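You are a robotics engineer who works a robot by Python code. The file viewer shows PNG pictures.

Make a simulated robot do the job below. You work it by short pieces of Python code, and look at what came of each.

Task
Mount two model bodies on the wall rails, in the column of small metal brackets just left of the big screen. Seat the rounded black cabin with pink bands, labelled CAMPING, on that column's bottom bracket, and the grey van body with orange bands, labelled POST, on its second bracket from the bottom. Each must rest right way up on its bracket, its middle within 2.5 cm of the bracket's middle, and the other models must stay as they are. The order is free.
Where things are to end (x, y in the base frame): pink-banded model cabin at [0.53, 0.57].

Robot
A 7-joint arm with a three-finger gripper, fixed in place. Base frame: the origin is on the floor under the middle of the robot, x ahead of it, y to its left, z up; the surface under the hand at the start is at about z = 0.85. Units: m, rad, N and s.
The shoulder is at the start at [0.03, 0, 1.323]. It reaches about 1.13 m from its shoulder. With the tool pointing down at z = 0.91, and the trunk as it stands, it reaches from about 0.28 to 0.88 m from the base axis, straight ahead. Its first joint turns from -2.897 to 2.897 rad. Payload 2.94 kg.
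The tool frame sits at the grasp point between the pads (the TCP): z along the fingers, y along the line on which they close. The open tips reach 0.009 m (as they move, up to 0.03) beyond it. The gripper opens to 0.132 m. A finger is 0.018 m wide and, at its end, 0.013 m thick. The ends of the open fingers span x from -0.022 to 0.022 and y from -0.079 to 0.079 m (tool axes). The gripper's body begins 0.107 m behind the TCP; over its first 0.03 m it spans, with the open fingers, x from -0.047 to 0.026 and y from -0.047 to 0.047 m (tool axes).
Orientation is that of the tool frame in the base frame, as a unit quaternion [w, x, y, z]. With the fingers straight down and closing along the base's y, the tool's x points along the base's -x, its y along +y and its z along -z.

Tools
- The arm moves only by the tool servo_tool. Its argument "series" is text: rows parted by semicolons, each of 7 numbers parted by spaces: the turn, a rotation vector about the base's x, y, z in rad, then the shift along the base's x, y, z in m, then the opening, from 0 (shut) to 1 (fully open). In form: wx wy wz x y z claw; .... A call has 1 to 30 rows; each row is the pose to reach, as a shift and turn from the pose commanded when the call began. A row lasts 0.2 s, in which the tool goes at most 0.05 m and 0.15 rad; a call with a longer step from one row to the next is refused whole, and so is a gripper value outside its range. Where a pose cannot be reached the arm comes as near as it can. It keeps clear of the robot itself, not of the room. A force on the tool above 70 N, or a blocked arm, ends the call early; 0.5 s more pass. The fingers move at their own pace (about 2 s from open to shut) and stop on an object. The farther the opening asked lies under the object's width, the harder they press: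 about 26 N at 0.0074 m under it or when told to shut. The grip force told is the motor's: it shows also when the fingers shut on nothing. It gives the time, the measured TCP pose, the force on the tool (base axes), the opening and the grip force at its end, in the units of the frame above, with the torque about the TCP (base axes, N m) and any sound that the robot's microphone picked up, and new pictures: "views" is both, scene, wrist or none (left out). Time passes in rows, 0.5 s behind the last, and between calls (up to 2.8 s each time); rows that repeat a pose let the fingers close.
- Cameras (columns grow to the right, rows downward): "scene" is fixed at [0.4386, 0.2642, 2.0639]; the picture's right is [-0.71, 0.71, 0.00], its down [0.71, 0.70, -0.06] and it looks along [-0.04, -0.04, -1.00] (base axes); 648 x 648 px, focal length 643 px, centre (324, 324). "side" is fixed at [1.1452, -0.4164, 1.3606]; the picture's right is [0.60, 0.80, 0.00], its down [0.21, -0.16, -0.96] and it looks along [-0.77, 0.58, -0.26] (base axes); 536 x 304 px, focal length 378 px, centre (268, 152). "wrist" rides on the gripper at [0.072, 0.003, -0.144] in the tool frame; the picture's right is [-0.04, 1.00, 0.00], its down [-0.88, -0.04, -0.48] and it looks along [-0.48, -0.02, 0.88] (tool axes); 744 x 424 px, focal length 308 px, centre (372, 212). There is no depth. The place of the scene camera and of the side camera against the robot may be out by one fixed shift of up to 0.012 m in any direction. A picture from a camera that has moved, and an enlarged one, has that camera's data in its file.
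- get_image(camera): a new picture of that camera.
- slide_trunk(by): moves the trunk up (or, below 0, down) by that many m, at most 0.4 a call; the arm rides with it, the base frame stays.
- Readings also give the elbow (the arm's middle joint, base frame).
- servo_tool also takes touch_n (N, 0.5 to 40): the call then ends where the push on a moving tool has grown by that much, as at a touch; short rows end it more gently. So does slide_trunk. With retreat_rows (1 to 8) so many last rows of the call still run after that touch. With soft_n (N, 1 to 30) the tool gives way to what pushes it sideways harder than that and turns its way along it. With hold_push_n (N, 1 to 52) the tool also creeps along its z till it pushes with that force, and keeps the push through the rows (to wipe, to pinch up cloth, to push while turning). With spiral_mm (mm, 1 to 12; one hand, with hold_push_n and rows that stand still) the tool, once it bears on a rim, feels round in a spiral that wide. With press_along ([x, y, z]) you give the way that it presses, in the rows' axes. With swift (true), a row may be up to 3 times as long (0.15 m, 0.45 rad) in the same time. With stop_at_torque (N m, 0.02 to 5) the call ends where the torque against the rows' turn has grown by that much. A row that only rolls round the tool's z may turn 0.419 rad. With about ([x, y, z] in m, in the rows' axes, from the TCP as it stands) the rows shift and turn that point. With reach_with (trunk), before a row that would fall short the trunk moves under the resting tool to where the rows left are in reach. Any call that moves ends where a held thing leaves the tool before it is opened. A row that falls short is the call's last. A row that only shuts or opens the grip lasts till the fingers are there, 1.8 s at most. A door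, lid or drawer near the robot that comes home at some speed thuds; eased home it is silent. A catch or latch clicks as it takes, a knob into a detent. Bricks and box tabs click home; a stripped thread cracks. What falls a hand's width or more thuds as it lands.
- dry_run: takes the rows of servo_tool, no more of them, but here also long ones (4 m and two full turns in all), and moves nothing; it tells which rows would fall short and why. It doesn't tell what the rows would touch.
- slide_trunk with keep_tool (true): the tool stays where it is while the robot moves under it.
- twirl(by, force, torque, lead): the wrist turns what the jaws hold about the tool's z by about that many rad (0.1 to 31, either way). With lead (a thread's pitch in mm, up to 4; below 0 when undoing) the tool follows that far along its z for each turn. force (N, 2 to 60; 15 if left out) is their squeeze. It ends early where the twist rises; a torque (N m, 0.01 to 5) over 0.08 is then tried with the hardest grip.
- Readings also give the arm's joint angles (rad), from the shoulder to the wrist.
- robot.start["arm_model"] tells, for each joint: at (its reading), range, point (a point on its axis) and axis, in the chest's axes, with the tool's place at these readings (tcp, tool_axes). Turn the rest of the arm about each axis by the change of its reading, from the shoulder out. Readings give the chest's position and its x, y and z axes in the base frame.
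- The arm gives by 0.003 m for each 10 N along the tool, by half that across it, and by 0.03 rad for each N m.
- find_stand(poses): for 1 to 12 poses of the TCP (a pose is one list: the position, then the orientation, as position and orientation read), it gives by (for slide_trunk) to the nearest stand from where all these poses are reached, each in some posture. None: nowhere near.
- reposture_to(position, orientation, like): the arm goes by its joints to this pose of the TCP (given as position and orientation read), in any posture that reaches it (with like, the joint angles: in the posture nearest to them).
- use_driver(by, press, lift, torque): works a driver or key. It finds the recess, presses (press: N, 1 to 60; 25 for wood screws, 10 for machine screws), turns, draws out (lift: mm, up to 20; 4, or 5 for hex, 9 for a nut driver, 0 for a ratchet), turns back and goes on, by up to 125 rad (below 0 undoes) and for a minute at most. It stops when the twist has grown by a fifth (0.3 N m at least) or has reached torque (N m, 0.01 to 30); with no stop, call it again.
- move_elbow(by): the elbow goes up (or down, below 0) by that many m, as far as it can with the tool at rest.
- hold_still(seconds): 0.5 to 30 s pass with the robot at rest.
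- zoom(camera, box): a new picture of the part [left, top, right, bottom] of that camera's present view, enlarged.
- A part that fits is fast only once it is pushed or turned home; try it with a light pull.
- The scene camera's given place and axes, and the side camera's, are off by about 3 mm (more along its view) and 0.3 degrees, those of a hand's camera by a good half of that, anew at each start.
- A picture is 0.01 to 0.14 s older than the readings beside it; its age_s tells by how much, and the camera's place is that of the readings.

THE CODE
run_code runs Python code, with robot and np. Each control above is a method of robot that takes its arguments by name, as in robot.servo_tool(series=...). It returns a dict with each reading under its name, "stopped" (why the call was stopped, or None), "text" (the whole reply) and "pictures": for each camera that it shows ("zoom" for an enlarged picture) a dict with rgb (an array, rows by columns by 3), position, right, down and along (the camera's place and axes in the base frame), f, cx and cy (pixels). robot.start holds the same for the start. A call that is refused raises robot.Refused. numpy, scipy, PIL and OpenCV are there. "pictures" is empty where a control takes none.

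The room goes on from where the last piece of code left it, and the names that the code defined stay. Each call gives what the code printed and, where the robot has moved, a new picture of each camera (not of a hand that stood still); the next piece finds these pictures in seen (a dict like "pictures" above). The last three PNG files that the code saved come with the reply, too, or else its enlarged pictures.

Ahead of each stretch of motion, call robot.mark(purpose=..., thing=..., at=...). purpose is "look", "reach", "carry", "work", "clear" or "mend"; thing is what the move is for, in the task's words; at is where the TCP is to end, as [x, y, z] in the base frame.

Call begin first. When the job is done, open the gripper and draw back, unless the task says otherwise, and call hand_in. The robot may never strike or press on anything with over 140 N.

Request:
begin()

```text
The code runs in /workdir/runs/start0.
clock: 0.0
position: [0.6103, 0.0248, 1.3176]
orientation: [-0.001, 0.0, 1.0, -0.001]
ft_force: [0.0, -0.5, 0.1]
torque: [0.01, 0.03, 0.03]
grip_width: 0.132
grip_force: 0.0
joint angles: [-0.04, 0.178, 0.305, 1.51, 0.0, 1.145, 0.04]
elbow: [0.2098, 0.0049, 1.7212]
trunk travel left (down, up): [-0.386, 0.154]
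chest position: [0.006, 0.0009, 1.3215]
chest axes: [[1.0, 0.0, -0.0045], [0.0, 1.0, -0.0011], [0.0045, 0.0011, 1.0]]
at 0 s; pictures: scene, wrist, side
```

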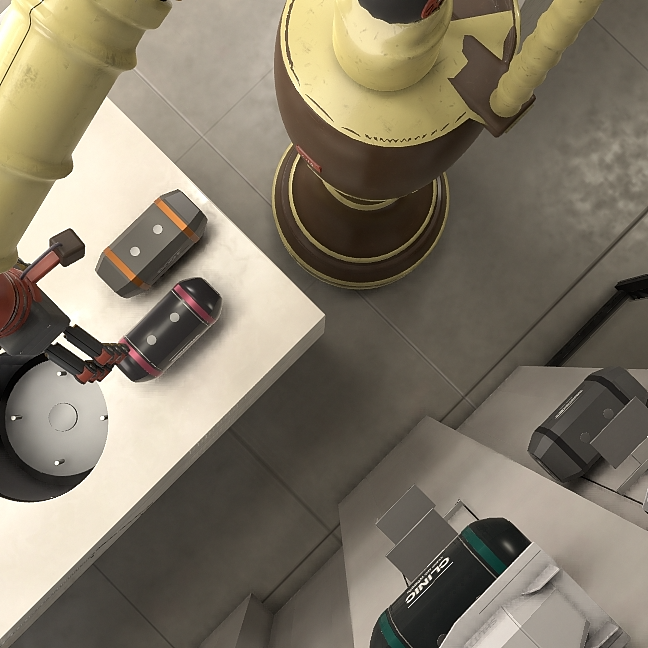

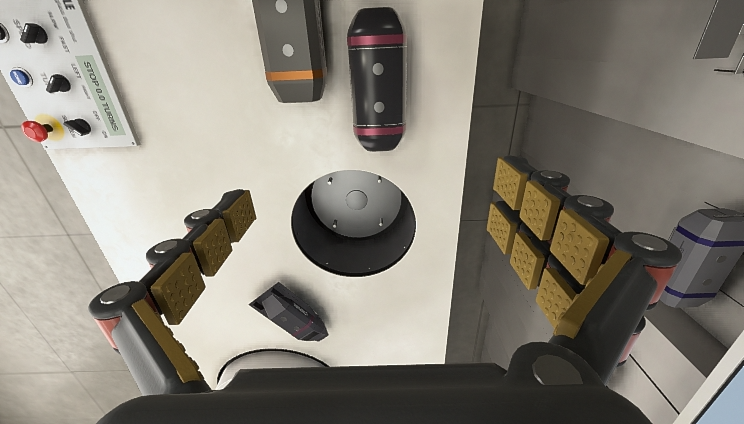

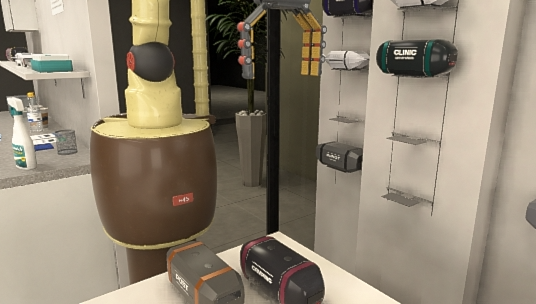

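```python
import json
from PIL import Image
print(robot.start.keys())
print(robot.start['arm_model'])
for k,p in robot.start['pictures'].items():
    print(k,{a:b for a,b in p.items() if a!='rgb'})
z1=robot.zoom(camera='side',box=[350,100,470,230])
z2=robot.zoom(camera='side',box=[155,215,335,304])
z3=robot.zoom(camera='scene',box=[80,175,300,395])
```

```text
dict_keys(['stopped', 'text', 'clock', 'position', 'orientation', 'ft_force', 'torque', 'grip_width', 'grip_force', 'joint angles', 'elbow', 'trunk travel left (down, up)', 'chest position', 'chest axes', 'pictures', 'arm_model'])
{'at': [-0.03997, 0.17785, 0.30491, 1.51058, 0.0, 1.14476, 0.03997], 'range': [[-2.86234, 2.86234], [-1.46608, 2.05949], [-0.45379, 1.65806], [0.03491, 2.56563], [-2.86234, 2.86234], [-2.00713, 2.00713], [-3.00197, 3.00197]], 'point': [[0.0248, -0.0013, -0.1768], [0.024, -0.0015, 0.0012], [0.0625, -0.0002, 0.2214], [0.2022, 0.0052, 0.4008], [0.3397, 0.0107, 0.3852], [0.596, 0.0211, 0.2713], [0.5966, 0.0212, 0.2013]], 'axis': [[0.0045, 0.0011, -1.0], [-0.0399, 0.9992, 0.001], [-0.0399, 0.9992, 0.001], [-0.0399, 0.9992, 0.001], [0.9132, 0.0369, -0.4059], [-0.0399, 0.9992, 0.0009], [0.008, 0.0012, -1.0]], 'slides': [False, False, False, False, False, False, False], 'tcp': [0.5982, 0.0214, 0.0033], 'tool_axes': [[-1.0, 0.0, -0.008], [0.0, 1.0, 0.0012], [0.008, 0.0012, -1.0]]}
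scene {'position': array([0.4386, 0.2642, 2.0639]), 'right': array([-0.7061,  0.7082,  0.    ]), 'down': array([ 0.707 ,  0.7049, -0.0567]), 'along': array([-0.0402, -0.04  , -0.9984]), 'f': 643.1, 'cx': 324.0, 'cy': 324.0, 'age_s': 0.037}
wrist {'position': array([0.5383, 0.0265, 1.4622]), 'right': array([ 0.0432,  0.9991, -0.0011]), 'down': array([ 0.8789, -0.0374,  0.4755]), 'along': array([ 0.475 , -0.0215, -0.8797]), 'f': 308.5, 'cx': 372.0, 'cy': 212.0, 'age_s': 0.015}
side {'position': array([ 1.1452, -0.4164,  1.3606]), 'right': array([0.6043, 0.7968, 0.    ]), 'down': array([ 0.2096, -0.159 , -0.9648]), 'along': array([-0.7687,  0.583 , -0.2631]), 'f': 378.2, 'cx': 268.0, 'cy': 152.0, 'age_s': 0.024}
at 0 s; pictures: 002_zoom.png, 003_zoom.png, 004_zoom.png
```

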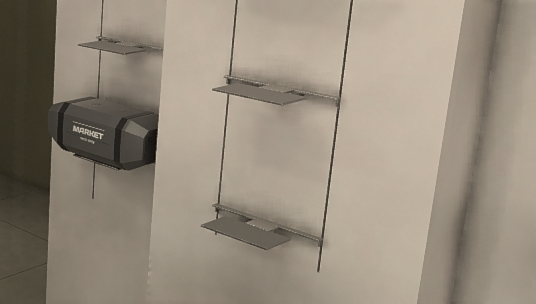

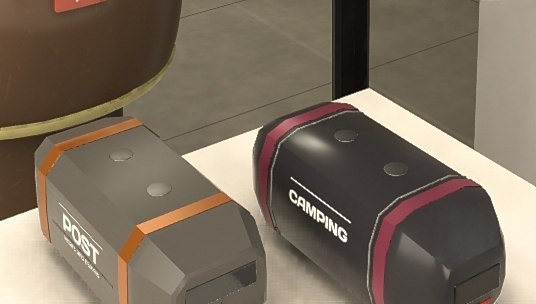

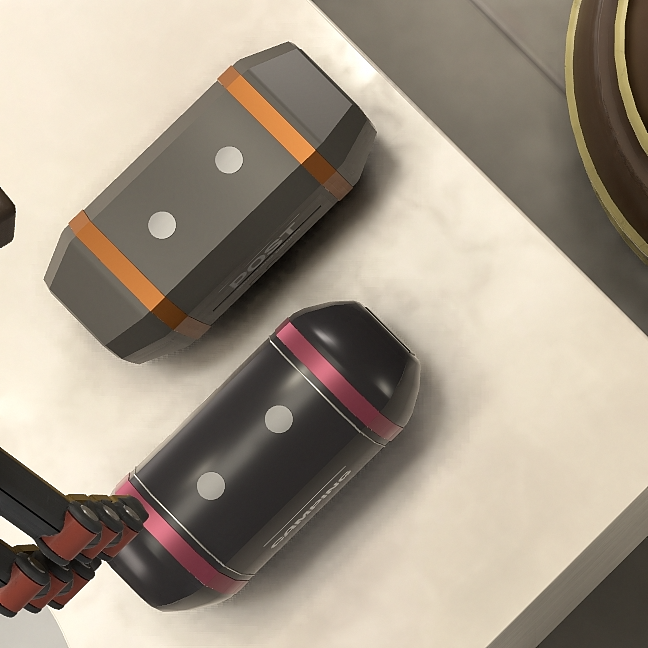

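```python
for k in (z1,z2,z3):
    print({a:b for a,b in k['pictures']['zoom'].items() if a!='rgb'})
z4=robot.zoom(camera='scene',box=[360,470,500,610])
z5=robot.zoom(camera='side',box=[370,115,460,166])
z6=robot.zoom(camera='side',box=[365,170,455,221])
for k in (z4,z5,z6):
    print({a:b for a,b in k['pictures']['zoom'].items() if a!='rgb'})
```

```text
{'position': array([ 1.1452, -0.4164,  1.3606]), 'right': array([0.6043, 0.7968, 0.    ]), 'down': array([ 0.2096, -0.159 , -0.9648]), 'along': array([-0.7687,  0.583 , -0.2631]), 'f': 884.3, 'cx': -64.1, 'cy': 121.6, 'age_s': 0.024}
{'position': array([ 1.1452, -0.4164,  1.3606]), 'right': array([0.6043, 0.7968, 0.    ]), 'down': array([ 0.2096, -0.159 , -0.9648]), 'along': array([-0.7687,  0.583 , -0.2631]), 'f': 1126.1, 'cx': 336.5, 'cy': -148.6, 'age_s': 0.024}
{'position': array([0.4386, 0.2642, 2.0639]), 'right': array([-0.7061,  0.7082,  0.    ]), 'down': array([ 0.707 ,  0.7049, -0.0567]), 'along': array([-0.0402, -0.04  , -0.9984]), 'f': 1894.3, 'cx': 718.7, 'cy': 438.9, 'age_s': 0.037}
{'position': array([0.4386, 0.2642, 2.0639]), 'right': array([-0.7061,  0.7082,  0.    ]), 'down': array([ 0.707 ,  0.7049, -0.0567]), 'along': array([-0.0402, -0.04  , -0.9984]), 'f': 2976.7, 'cx': -166.6, 'cy': -675.8, 'age_s': 0.037}
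{'position': array([ 1.1452, -0.4164,  1.3606]), 'right': array([0.6043, 0.7968, 0.    ]), 'down': array([ 0.2096, -0.159 , -0.9648]), 'along': array([-0.7687,  0.583 , -0.2631]), 'f': 2252.1, 'cx': -607.5, 'cy': 220.5, 'age_s': 0.024}
{'position': array([ 1.1452, -0.4164,  1.3606]), 'right': array([0.6043, 0.7968, 0.    ]), 'down': array([ 0.2096, -0.159 , -0.9648]), 'along': array([-0.7687,  0.583 , -0.2631]), 'f': 2252.1, 'cx': -577.7, 'cy': -107.1, 'age_s': 0.024}
at 0 s; pictures: 005_zoom.png, 006_zoom.png, 007_zoom.png
```

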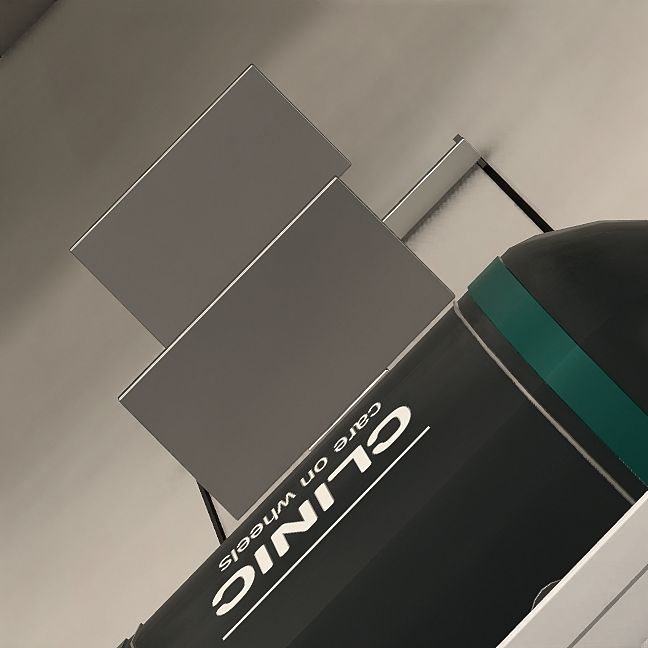

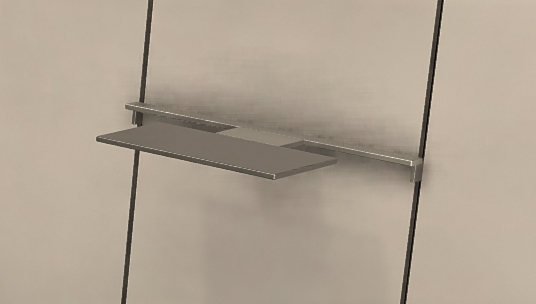

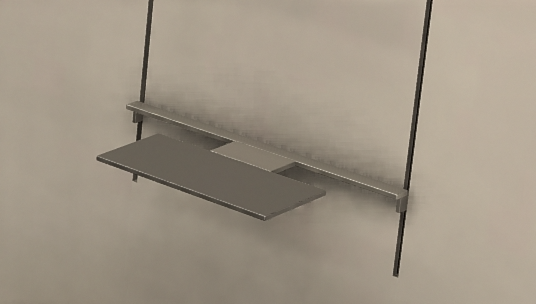

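```python
np.set_printoptions(precision=4,suppress=True)
def P(z): return z['pictures']['zoom']
def ray(p,u,v):
    d=np.array(p['along'])+np.array(p['right'])*(u-p['cx'])/p['f']+np.array(p['down'])*(v-p['cy'])/p['f']
    return np.array(p['position']),d/np.linalg.norm(d)
def tri(*rs):
    A=np.zeros((3,3));b=np.zeros(3)
    for o,d in rs:
        M=np.eye(3)-np.outer(d,d);A+=M;b+=M@o
    x=np.linalg.solve(A,b)
    return x,[round(float(np.linalg.norm(np.cross(x-o,d))),4) for o,d in rs]
def atz(p,u,v,z):
    o,d=ray(p,u,v);return o+d*(z-o[2])/d[2]
def proj(p,X):
    d=np.array(X)-p['position'];w=d@p['along']
    return np.array([p['cx']+p['f']*(d@p['right'])/w,p['cy']+p['f']*(d@p['down'])/w]).T
print('upper')
for a,b in [((336,177),(96,138)),((119,399),(274,175)),((238,520),(338,158)),((455,298),(156,123))]:
    print(tri(ray(P(z4),*a),ray(P(z5),*b)))
print('lower')
for a,b in [((252,65),(96,156)),((70,250),(264,216)),((352,165),(157,134))]:
    print(tri(ray(P(z4),*a),ray(P(z6),*b)))
print('dots')
W=robot.start['pictures']['wrist']
for a,b,c in [((229,160),(120,155),(281,6)),((162,225),(159,189),(288,50)),((279,419),(346,135),(377.5,69)),((210,486),(396,169),(379,107))]:
    print(tri(ray(P(z3),*a),ray(P(z2),*b)),tri(ray(P(z3),*a),ray(P(z2),*b),ray(W,*c)))
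z7=robot.zoom(camera='wrist',box=[200,0,480,160])
z8=robot.zoom(camera='side',box=[300,0,536,134])
z9=robot.zoom(camera='scene',box=[330,330,648,648])
```

```text
upper
(array([0.4799, 0.5312, 1.1028]), [0.0005, 0.0005])
(array([0.5783, 0.5311, 1.1032]), [0.0009, 0.0009])
(array([0.5786, 0.5841, 1.1036]), [0.0012, 0.0012])
(array([0.4795, 0.5836, 1.1034]), [0.0004, 0.0004])
lower
(array([0.4801, 0.5306, 0.9171]), [0.0003, 0.0003])
(array([0.5786, 0.5304, 0.9172]), [0.0007, 0.0007])
(array([0.48  , 0.5838, 0.9168]), [0.0002, 0.0002])
dots
(array([ 0.4819, -0.1064,  0.9416]), [0.0001, 0.0001]) (array([ 0.4824, -0.1044,  0.9408]), [0.0021, 0.0022, 0.0042])
(array([ 0.5377, -0.1061,  0.942 ]), [0.0004, 0.0004]) (array([ 0.5379, -0.104 ,  0.9412]), [0.0026, 0.0016, 0.0041])
(array([0.5688, 0.0284, 0.9506]), [0.0007, 0.0007]) (array([0.5691, 0.0301, 0.9507]), [0.0022, 0.0009, 0.003])
(array([0.6251, 0.0279, 0.9503]), [0.0008, 0.0008]) (array([0.6248, 0.03  , 0.9501]), [0.0027, 0.001, 0.0033])
at 0 s; pictures: 008_zoom.png, 009_zoom.png, 010_zoom.png
```

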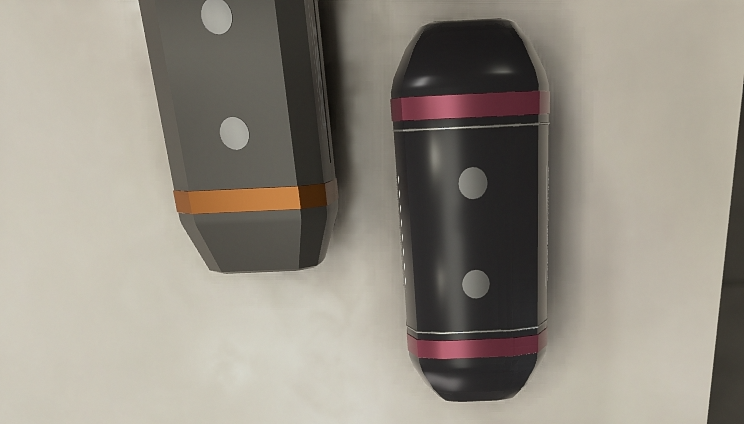

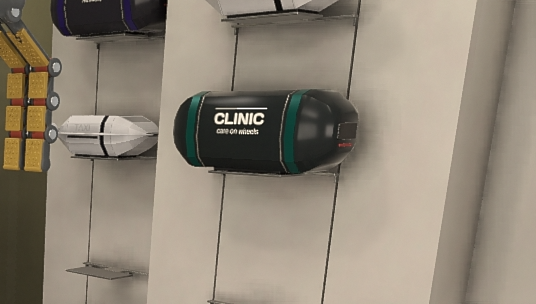

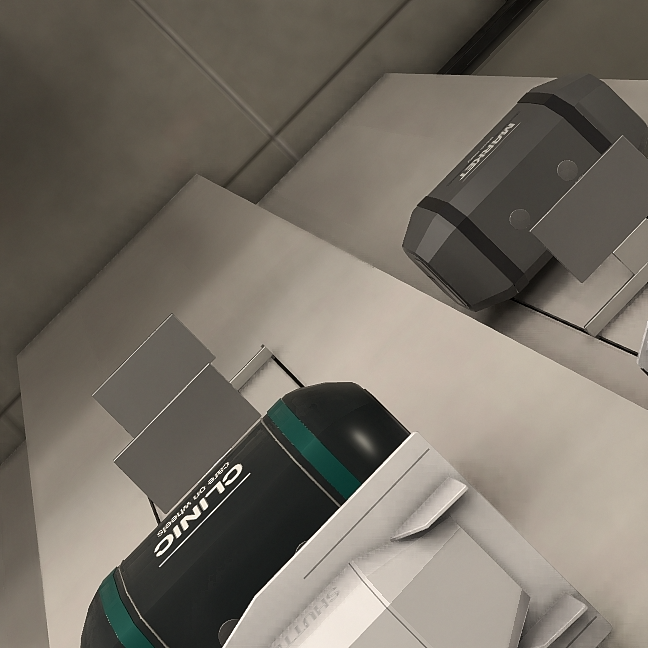

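```python
g1=robot.zoom(camera='side',box=[205,0,365,90])
g2=robot.zoom(camera='side',box=[160,232,270,304])
g3=robot.zoom(camera='side',box=[230,230,340,304])
for k in (g1,g2,g3):
    print({a:b for a,b in k['pictures']['zoom'].items() if a in('f','cx','cy')})
```

```text
{'f': 1266.8, 'cx': 211.1, 'cy': 509.2}
{'f': 1596.7, 'cx': 491.8, 'cy': -337.8}
{'f': 1553.5, 'cx': 198.2, 'cy': -320.4}
at 0 s; pictures: 011_zoom.png, 012_zoom.png, 013_zoom.png
```

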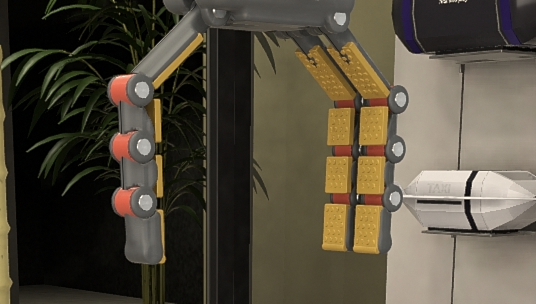

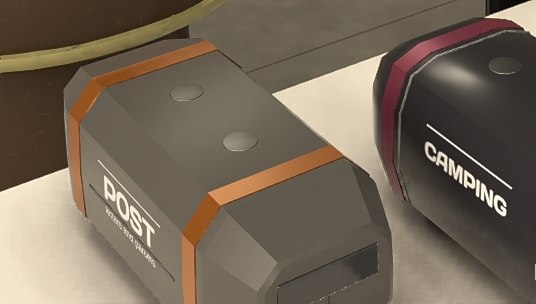

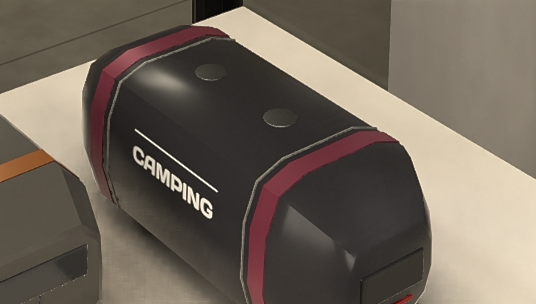

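```python
g4=robot.zoom(camera='scene',box=[90,182,214,306])
g5=robot.zoom(camera='scene',box=[108,270,232,394])
g6=robot.zoom(camera='scene',box=[0,215,180,395])
for k in (g4,g5,g6):
    print({a:b for a,b in k['pictures']['zoom'].items() if a in('f','cx','cy')})
```

```text
{'f': 3360.8, 'cx': 1222.8, 'cy': 742.1}
{'f': 3360.8, 'cx': 1128.8, 'cy': 282.2}
{'f': 2315.2, 'cx': 1166.4, 'cy': 392.4}
at 0 s; pictures: 014_zoom.png, 015_zoom.png, 016_zoom.png
```

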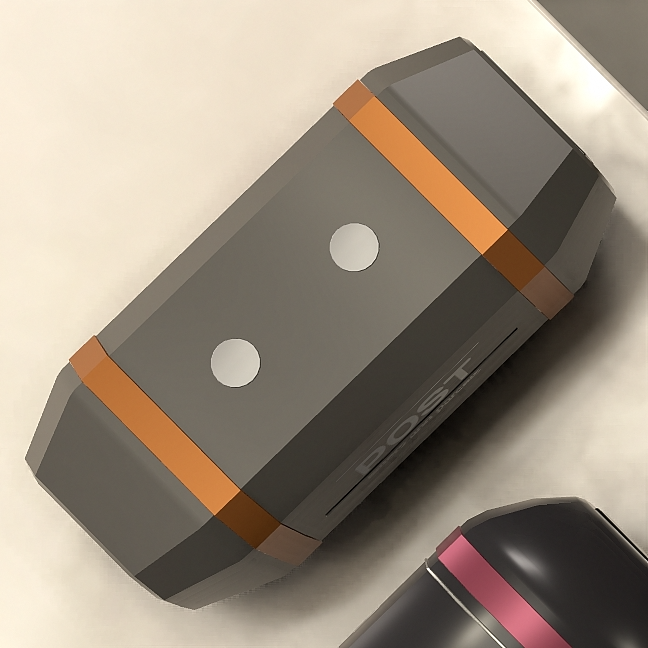

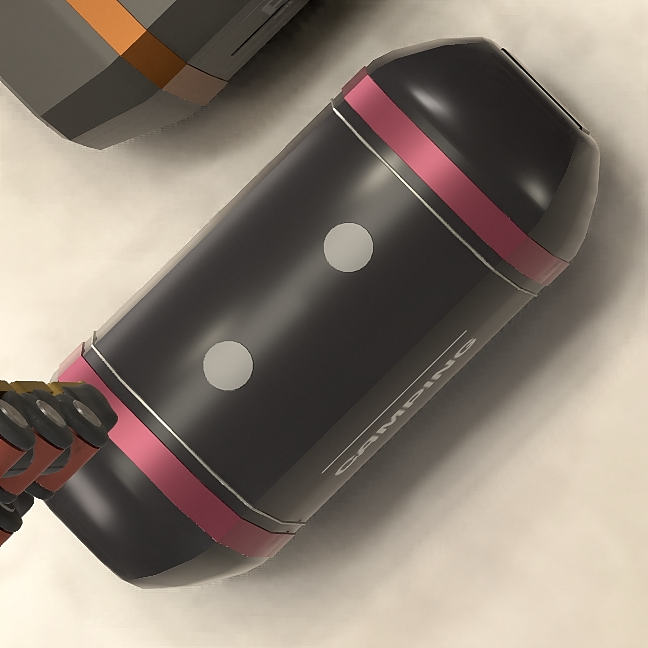

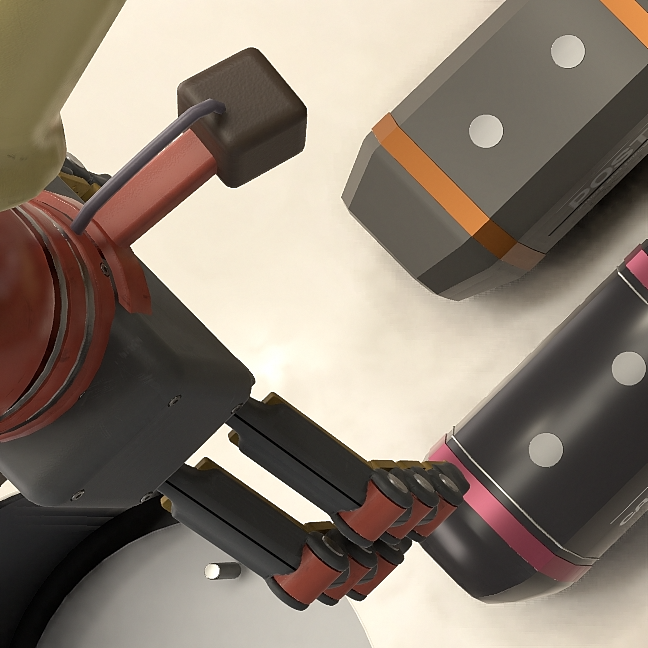

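```python
print('van')
for a,b in [((97,336),(181,236)),((108,357),(207,194)),((239,488),(326,146)),((333,104),(77,123)),((350,120),(103,87)),((482,253),(218,49))]:
    print(tri(ray(P(g4),*a),ray(P(g2),*b)))
def atx(p,u,v,x):
    o,d=ray(p,u,v);return o+d*(x-o[0])/d[0]
def aty(p,u,v,y):
    o,d=ray(p,u,v);return o+d*(y-o[1])/d[1]
for a in [(97,336),(108,357),(239,488),(281,524),(320,540)]: print(atx(P(g4),*a,0.567))
for a in [(333,104),(350,120),(482,253),(519,291),(553,319)]: print(atx(P(g4),*a,0.4525))
for a in [(86,219),(77,123),(103,87),(218,49)]: print(atx(P(g2),*a,0.4525))
print('table corner')
S=robot.start['pictures']['scene'];D=robot.start['pictures']['side']
print(tri(ray(S,325,317),ray(P(g3),242,6)))
print('rail / crossbar')
print(tri(ray(P(z4),462,139),ray(P(z6),126,104)), tri(ray(P(z4),481,157),ray(P(z6),140,100)))
for a in [(126,104),(140,100),(398,197),(409,191),(210,150),(234,141),(274,171),(297,162)]: print(a,atz(P(z6),*a,0.917))
print('cabin ring -x')
for a in [(116,205),(107,180),(104,148),(108,108),(120,80),(140,64),(178,48),(215,38),(234,39)]: print(atx(P(g3),*a,0.540))
print('cabin ring +x')
for a in [(243,285),(242,255),(245,212),(256,180),(277,160),(320,139),(355,128),(375,128)]: print(atx(P(g3),*a,0.654))
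for a in [(333,100),(334,109),(350,126),(410,181),(470,240),(504,274),(524,290),(537,295)]: print(atx(P(g5),*a,0.540))
```

```text
van
(array([ 0.566 , -0.1518,  0.9252]), [0.0002, 0.0002])
(array([ 0.5665, -0.1382,  0.9414]), [0.0001, 0.0001])
(array([ 0.5661, -0.0753,  0.9417]), [0.0002, 0.0002])
(array([ 0.4529, -0.152 ,  0.9271]), [0.0003, 0.0003])
(array([ 0.4528, -0.1377,  0.9424]), [0.0004, 0.0004])
(array([ 0.4532, -0.0735,  0.9425]), [0.0006, 0.0006])
[ 0.567  -0.1554  0.9159]
[ 0.567  -0.1399  0.9369]
[ 0.567  -0.0772  0.9347]
[ 0.567  -0.0622  0.9214]
[ 0.567  -0.0631  0.8695]
[ 0.4525 -0.1373  0.9666]
[ 0.4525 -0.1361  0.948 ]
[ 0.4525 -0.0666  0.9673]
[ 0.4525 -0.0437  0.9855]
[ 0.4525 -0.0615  0.8676]
[ 0.4525 -0.1513  0.8715]
[ 0.4525 -0.1521  0.927 ]
[ 0.4525 -0.1372  0.942 ]
[ 0.4525 -0.0725  0.9417]
table corner
(array([0.378 , 0.2063, 0.8546]), [0.0019, 0.0019])
rail / crossbar
(array([0.4436, 0.6063, 0.918 ]), [0.0003, 0.0003]) (array([0.4441, 0.6167, 0.918 ]), [0.0013, 0.0013])
(126, 104) [0.4422 0.6088 0.917 ]
(140, 100) [0.4431 0.6204 0.917 ]
(398, 197) [0.6055 0.6061 0.917 ]
(409, 191) [0.6047 0.6177 0.917 ]
(210, 150) [0.5112 0.5862 0.917 ]
(234, 141) [0.5113 0.6076 0.917 ]
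(274, 171) [0.5484 0.5871 0.917 ]
(297, 162) [0.5485 0.6076 0.917 ]
cabin ring -x
[ 0.54   -0.0125  0.8718]
[ 0.54   -0.0179  0.8891]
[ 0.54   -0.0195  0.9088]
[ 0.54   -0.0165  0.9313]
[ 0.54   -0.0087  0.9449]
[0.54   0.0041 0.9499]
[0.54  0.029 0.951]
[0.54   0.0541 0.9488]
[0.54   0.0674 0.9439]
cabin ring +x
[ 0.654  -0.0173  0.8918]
[ 0.654  -0.0181  0.9084]
[ 0.654  -0.0165  0.9309]
[ 0.654  -0.0101  0.9453]
[0.654  0.0026 0.951 ]
[0.654  0.0294 0.952 ]
[0.654  0.0523 0.9496]
[0.654  0.0659 0.9446]
[ 0.54   -0.017   0.9257]
[ 0.54   -0.0094  0.9467]
[ 0.54  -0.001  0.949]
[0.54   0.0233 0.9351]
[0.54   0.0512 0.9315]
[0.54   0.0674 0.9309]
[0.54   0.0742 0.9199]
[0.54   0.075  0.8977]
at 0 s; pictures: none, as the robot has not moved
```

```python
from scipy.spatial.transform import Rotation as Rot
def Rq(q): return Rot.from_quat([q[1],q[2],q[3],q[0]])
def qof(R):
    q=R.as_quat();return [float(q[3]),float(q[0]),float(q[1]),float(q[2])]
p0=np.array(robot.start['position']);R0=Rq(robot.start['orientation'])
h1=robot.zoom(camera='side',box=[205,35,295,86])
h2=robot.zoom(camera='side',box=[270,30,360,81])
h3=robot.zoom(camera='scene',box=[35,300,143,408])
import cv2
def save(p,name,s=2,pts=None,gamma=1):
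    im=np.array(p['rgb']).astype(np.uint8)
    if gamma!=1: im=(255*(im/255.)**gamma).astype(np.uint8)
    im=cv2.resize(im,None,fx=s,fy=s,interpolation=cv2.INTER_CUBIC)
    if pts is not None:
        for X in pts:
            u=proj(p,X)*s
            cv2.circle(im,(int(round(u[0])),int(round(u[1]))),2,(0,255,0),-1)
    Image.fromarray(im).save(name)
tips=[p0+R0.apply([x,y,0.009]) for x in(-0.022,-0.004,0.004,0.022) for y in (0.066,0.079)]+[p0+R0.apply([x,y,0.009]) for x in(-0.009,0.009) for y in (-0.066,-0.079)]
save(P(h1),'a.png',2,tips,0.7);save(P(h2),'b.png',2,tips,0.7);save(P(h3),'c.png',1.5,tips,0.7)
```

```text
at 0 s; pictures: a.png, b.png, c.png
```

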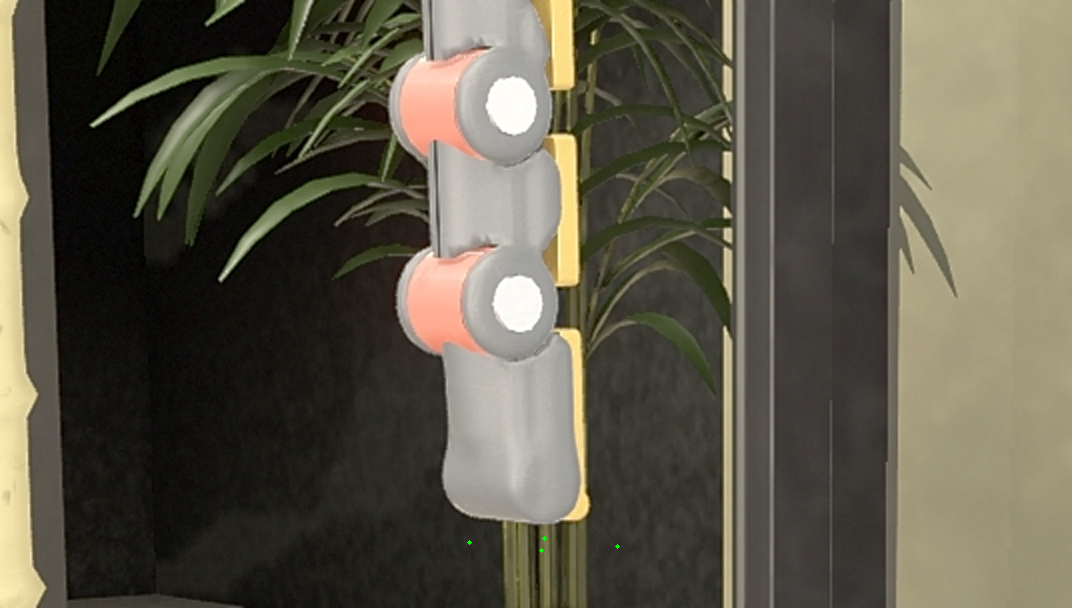

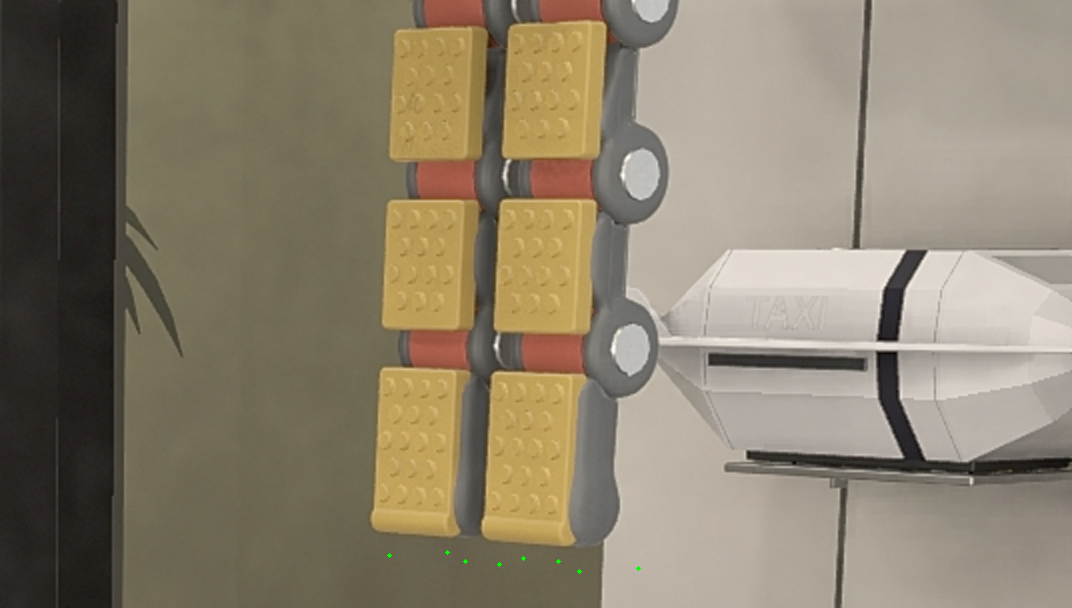

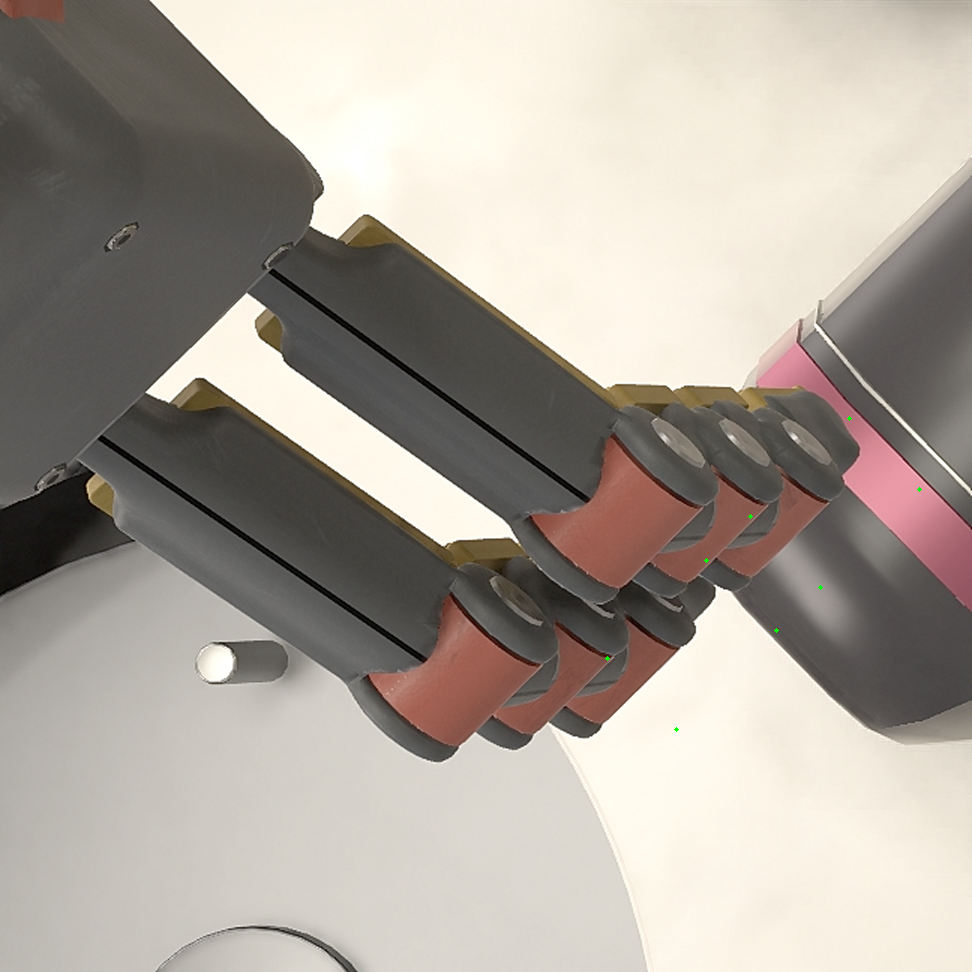

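```python
from scipy.optimize import least_squares
obs=[(P(h2),[0.022,0.066,0.009],(372/2,530/2)),(P(h2),[-0.022,0.066,0.009],(562/2,545/2)),(P(h1),[-0.009,-0.066,0.009],(588/2,519/2)),(P(h3),[0.022,0.066,0.009],(797/1.5,388/1.5))]
def res(s):
    r=[]
    for p,X,u in obs: r+=list((proj(p,p0+R0.apply(X)-s)-u)/p['f'])
    return r
sh=least_squares(res,np.zeros(3));print(sh.x,sh.fun)
# dots vs wrist
dots=[tri(ray(P(g4),354,247),ray(P(g2),187,92))[0],tri(ray(P(g4),235.5,362.5),ray(P(g2),240,141))[0],tri(ray(P(g5),348.5,247),ray(P(g3),210,71))[0],tri(ray(P(g5),228,365),ray(P(g3),280,117))[0]]
for d,u in zip(dots,[(217,16),(234.5,133),(472.5,183),(475.5,284)]):
    print(d,d+sh.x,atz(P(z7),*u,d[2]+sh.x[2]))
def tool(p,u,v,xt):
    o,d=ray(p,u,v);o=R0.inv().apply(o+sh.x-p0);d=R0.inv().apply(d);return o+d*(xt-o[0])/d[0]
for u in [(143,90),(144,147),(146,203),(215,16)]: print(tool(P(g1),*u,-0.011))
for u in [(401,99),(397,149),(393,199),(340,18)]: print(tool(P(g1),*u,-0.024))
for u in [(631,348),(659,348),(612,398)]: print(tool(P(h2),u[0]/2,u[1]/2,-0.023))
for u in [(572,375),(580,332),(587,202),(590,158),(597,22)]: print(tool(P(h2),u[0]/2,u[1]/2,-0.022))
k1=robot.zoom(camera='side',box=[365,28,470,88])
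k2=robot.zoom(camera='scene',box=[360,470,538,648])
k3=robot.zoom(camera='wrist',box=[604,0,744,80])
```

```text
[-0.0018  0.0061 -0.0043] [-0.0007  0.0001 -0.0005  0.0001  0.0001 -0.0002  0.      0.0011]
[ 0.4821 -0.1059  0.942 ] [ 0.4803 -0.0998  0.9377] [ 0.4838 -0.1004  0.9377]
[ 0.5376 -0.1061  0.9419] [ 0.5359 -0.1     0.9376] [ 0.5393 -0.1006  0.9376]
[0.5686 0.0281 0.9505] [0.5669 0.0342 0.9462] [0.5705 0.0335 0.9462]
[0.6245 0.0282 0.9503] [0.6228 0.0343 0.9461] [0.6262 0.0335 0.9461]
[-0.011  -0.0798 -0.0723]
[-0.011  -0.0796 -0.0463]
[-0.011  -0.0788 -0.0202]
[-0.011  -0.0371 -0.1079]
[-0.024   0.0792 -0.0726]
[-0.024   0.0776 -0.0466]
[-0.024   0.0761 -0.0203]
[-0.024   0.0331 -0.1105]
[-0.023   0.0788 -0.0206]
[-0.023   0.0849 -0.0205]
[-0.023   0.0751 -0.0131]
[-0.022   0.0673 -0.0167]
[-0.022   0.0687 -0.0231]
[-0.022   0.0692 -0.0423]
[-0.022   0.0695 -0.0487]
[-0.022   0.0699 -0.0685]
at 0 s; pictures: 020_zoom.png, 021_zoom.png, 022_zoom.png
```

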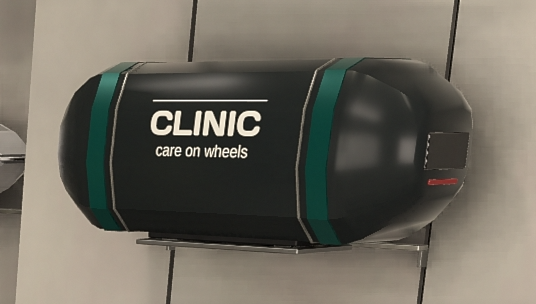

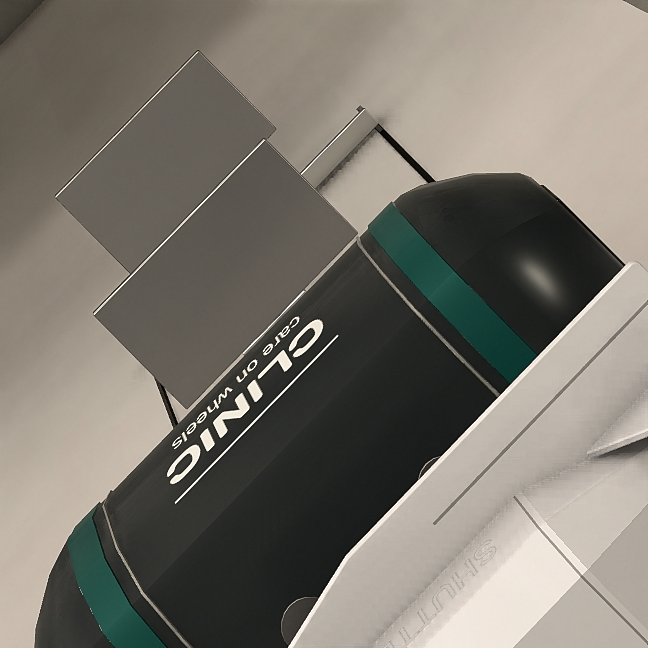

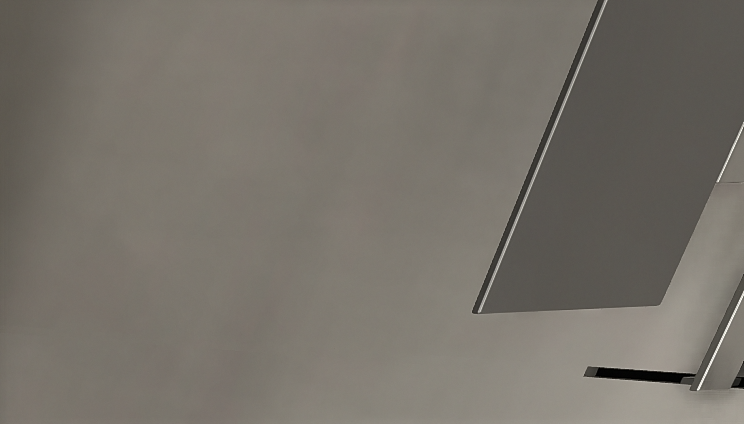

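```python
for z in (0.911,0.913,0.915):
    print(atz(P(k3),481,313,z),atz(P(k3),661,305,z),atz(P(k3),697,390,z),atz(P(k3),730,389,z))
print('third',aty(P(k1),136,241,0.531)+sh.x,aty(P(k1),296,249,0.531)+sh.x)
Rdown=Rot.from_matrix(np.array([[-1,0,0],[0,1,0],[0,0,-1.]]))
def Rt(t): return Rot.from_rotvec([np.radians(t),0,0])*Rdown
T=40
zt=Rt(T).apply([0,0,1]);print(zt)
gv=np.array([0.510,-0.1003-0.014,0.9107]);gc=np.array([0.597,0.034-0.011,0.9107])
pv=np.array([0.529,0.565-0.014,1.099+0.0607]);pc=np.array([0.529,0.565-0.011,0.913+0.0607])
print(robot.find_stand(poses=[list(map(float,p))+qof(Rt(T)) for p in (gv,gc,pv,pc)])['text'])
cmd={'p':p0.copy(),'R':R0,'g':1.0}
def rows_text(rows):
    out=[]
    for p,R,g in rows:
        w=(R*cmd['R'].inv()).as_rotvec();d=np.array(p)-cmd['p']
        out.append(' '.join('%.5f'%a for a in [*w,*d,g]))
    return '; '.join(out)
print(robot.dry_run(series=rows_text([(p,Rt(T),1) for p in (gv-0.07*zt,gv,gv+[0,0,0.15],pv+[0,-0.12,0.01],pv,pv+[0,-0.12,0.01],gc-0.07*zt,gc,gc+[0,0.02,0.07],pc+[0,-0.12,0.01],pc)]))['text'])
```

```text
[0.58   0.5404 0.911 ] [0.5801 0.5936 0.911 ] [0.6045 0.6165 0.911 ] [0.6047 0.6265 0.911 ]
[0.5798 0.5386 0.913 ] [0.58   0.5915 0.913 ] [0.6043 0.6143 0.913 ] [0.6045 0.6243 0.913 ]
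[0.5797 0.5367 0.915 ] [0.5798 0.5894 0.915 ] [0.6041 0.6122 0.915 ] [0.6042 0.6221 0.915 ]
third [0.4791 0.5371 1.2826] [0.5772 0.5371 1.2837]
[ 0.      0.6428 -0.766 ]
by: 0.0
every row is in reach
at 0 s; pictures: scene, wrist, side
```

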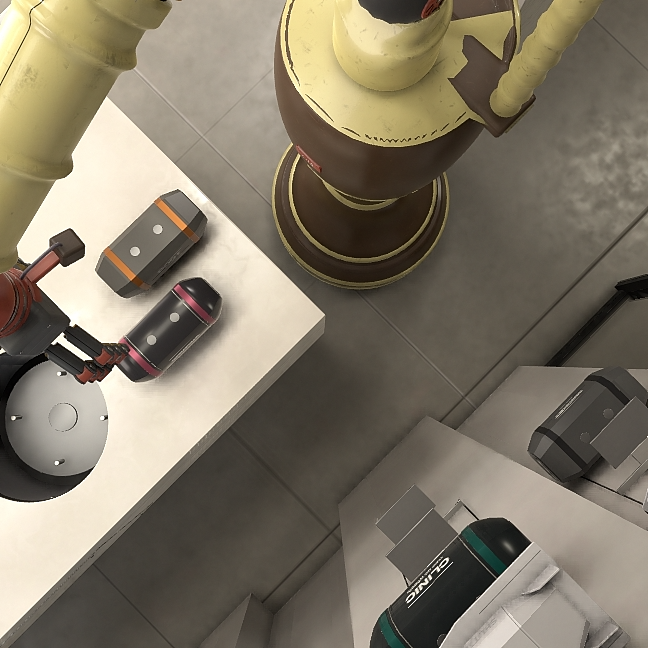

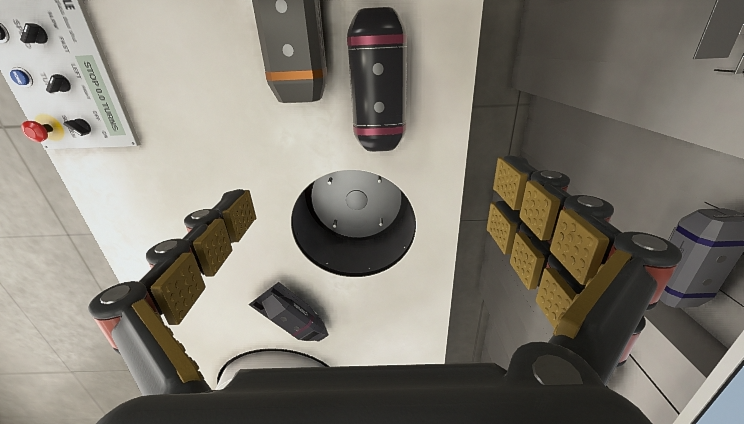

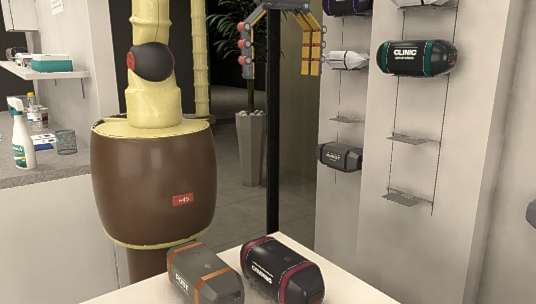

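```python
from scipy.special import comb
def bez(ctrl,s):
    n=len(ctrl)-1
    return sum(comb(n,i)*np.outer((1-s)**(n-i)*s**i,ctrl[i]) for i in range(n+1))
def path(ctrl,R,g,n,rot_span=(0,0.9),g_span=(0,1)):
    ctrl=[cmd['p']]+[np.array(c,float) for c in ctrl]
    s=np.linspace(0,1,600);X=bez(ctrl,s);L=np.r_[0,np.cumsum(np.linalg.norm(np.diff(X,axis=0),axis=1))]
    w=(R*cmd['R'].inv()).as_rotvec();rows=[]
    ease=lambda a:0.5-0.5*np.cos(np.pi*np.clip(a,0,1))
    for i in range(1,n+1):
        a=i/n;l=ease(a)*L[-1]
        p=np.array([np.interp(l,L,X[:,k]) for k in range(3)])
        r=ease((a-rot_span[0])/(rot_span[1]-rot_span[0]))
        gg=np.clip((a-g_span[0])/(g_span[1]-g_span[0]),0,1)
        rows.append((p,Rot.from_rotvec(w*r)*cmd['R'],cmd['g']+(g-cmd['g'])*gg))
    return rows
def run(rows,**kw):
    r=robot.servo_tool(series=rows_text(rows),**kw)
    if r['stopped']: cmd.update(p=np.array(r['position']),R=Rq(r['orientation']),g=rows[-1][2])
    else: cmd.update(p=np.array(rows[-1][0]),R=rows[-1][1],g=rows[-1][2])
    print(r['text']);return r
pre=gv-0.045*zt
robot.mark(purpose='reach',thing='grey van body with orange bands, labelled POST',at=[float(a) for a in gv])
r=run(path([pre-0.10*zt,pre],Rt(T),1.0,17))
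w1=robot.zoom(camera='wrist',box=[150,60,620,328])
```

```text
clock: 4.7
position: [0.5091, -0.1455, 0.9478]
orientation: [0.002, 0.0, 0.94, 0.342]
ft_force: [-0.6, 0.1, 0.7]
torque: [-0.05, 0.03, 0.0]
grip_width: 0.132
grip_force: 0.2
joint angles: [0.59, 0.658, 0.649, 1.419, 0.705, 0.979, -1.162]
elbow: [0.3335, -0.2042, 1.5187]
joints allow a turn about the tool's z of: [4.189, -1.92]
trunk travel left (down, up): [-0.386, 0.154]
chest position: [0.0064, -0.0015, 1.3206]
chest axes: [[1.0, 0.0, -0.0047], [0.0, 1.0, 0.0015], [0.0047, -0.0015, 1.0]]
at 5 s; pictures: scene, wrist, side, 027_zoom.png
```

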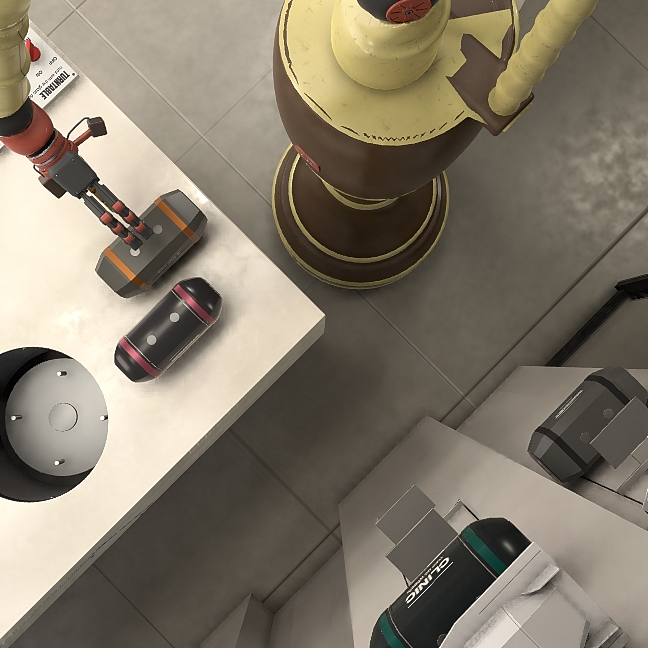

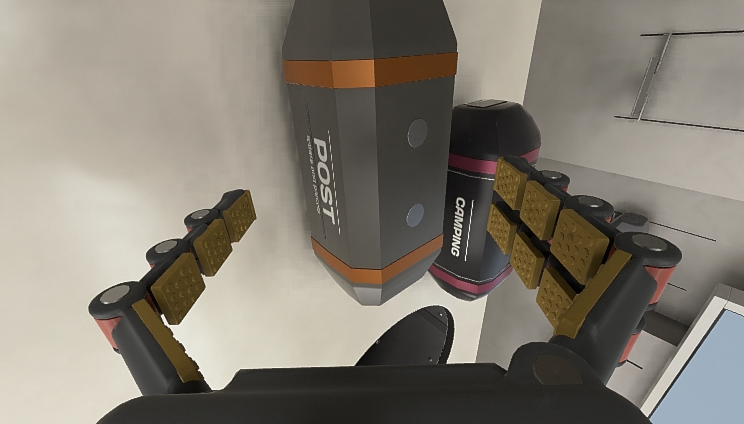

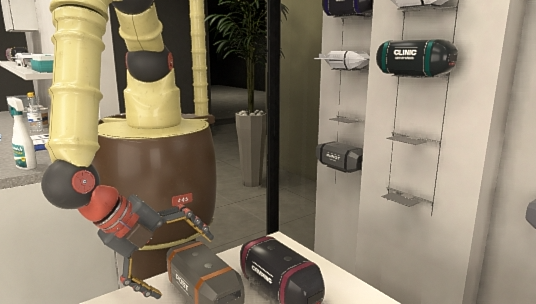

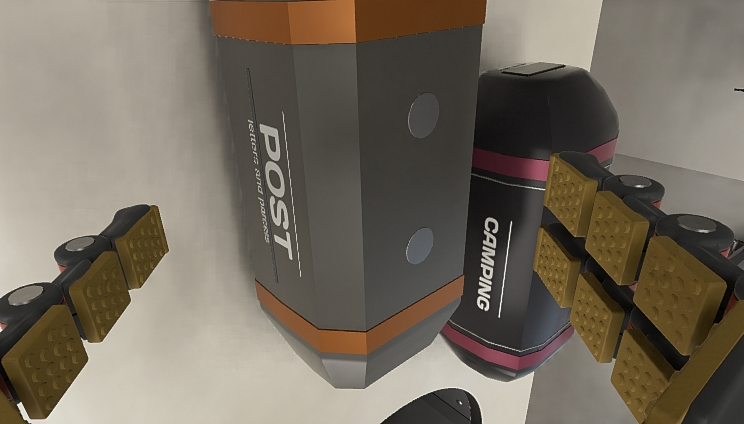

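```python
print(cmd['p'])
p1=np.array(r['position']);R1=Rq(r['orientation'])
w=P(w1)
print('ring -x',[atx(w,*u,0.453) for u in [(213,36),(291,44),(356,42),(483,25)]])
print('ring +x',[atx(w,*u,0.566) for u in [(255,279),(320,329),(366,331),(463,275)]])
print(tri(ray(w,423,115),ray(P(z7),217,16)),tri(ray(w,419.5,245),ray(P(z7),234.5,133)))
print('wrist-seen tips')
for X in ([0.009,-0.066,0.009],[-0.009,-0.066,0.009],[0.022,0.066,0.009],[-0.022,0.066,0.009]): print(proj(w,p1+R1.apply(X)))
s1=robot.zoom(camera='side',box=[110,215,267,304])
s2=robot.zoom(camera='scene',box=[70,170,210,310])
tipsT=[[x,y,0.009] for x in(-0.022,0.022) for y in (0.066,0.079)]+[[x,y,0.009] for x in(-0.009,0.009) for y in (-0.066,-0.079)]
pts=[p1+R1.apply(X)-sh.x for X in tipsT]
save(P(s1),'a.png',2,pts,0.7);save(P(s2),'b.png',1.5,pts,0.7)
w2=robot.zoom(camera='wrist',box=[560,20,744,135]);save(P(w2),'c.png',1.5)
```

```text
[ 0.51   -0.1432  0.9452]
ring -x [array([ 0.453 , -0.1526,  0.8855]), array([ 0.453 , -0.1506,  0.932 ]), array([ 0.453 , -0.1378,  0.9461]), array([ 0.453 , -0.085 ,  0.9507])]
ring +x [array([ 0.566 , -0.1449,  0.8708]), array([ 0.566 , -0.1447,  0.9241]), array([ 0.566 , -0.1315,  0.9383]), array([ 0.566 , -0.0692,  0.939 ])]
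(array([ 0.4832, -0.1001,  0.9381]), [0.0006, 0.0006]) (array([ 0.5386, -0.1001,  0.938 ]), [0.0009, 0.0009])
wrist-seen tips
[153.1824 199.7175]
[165.1765 245.9548]
[549.7616 145.294 ]
[531.9163 262.4057]
at 5 s; pictures: a.png, b.png, c.png
```

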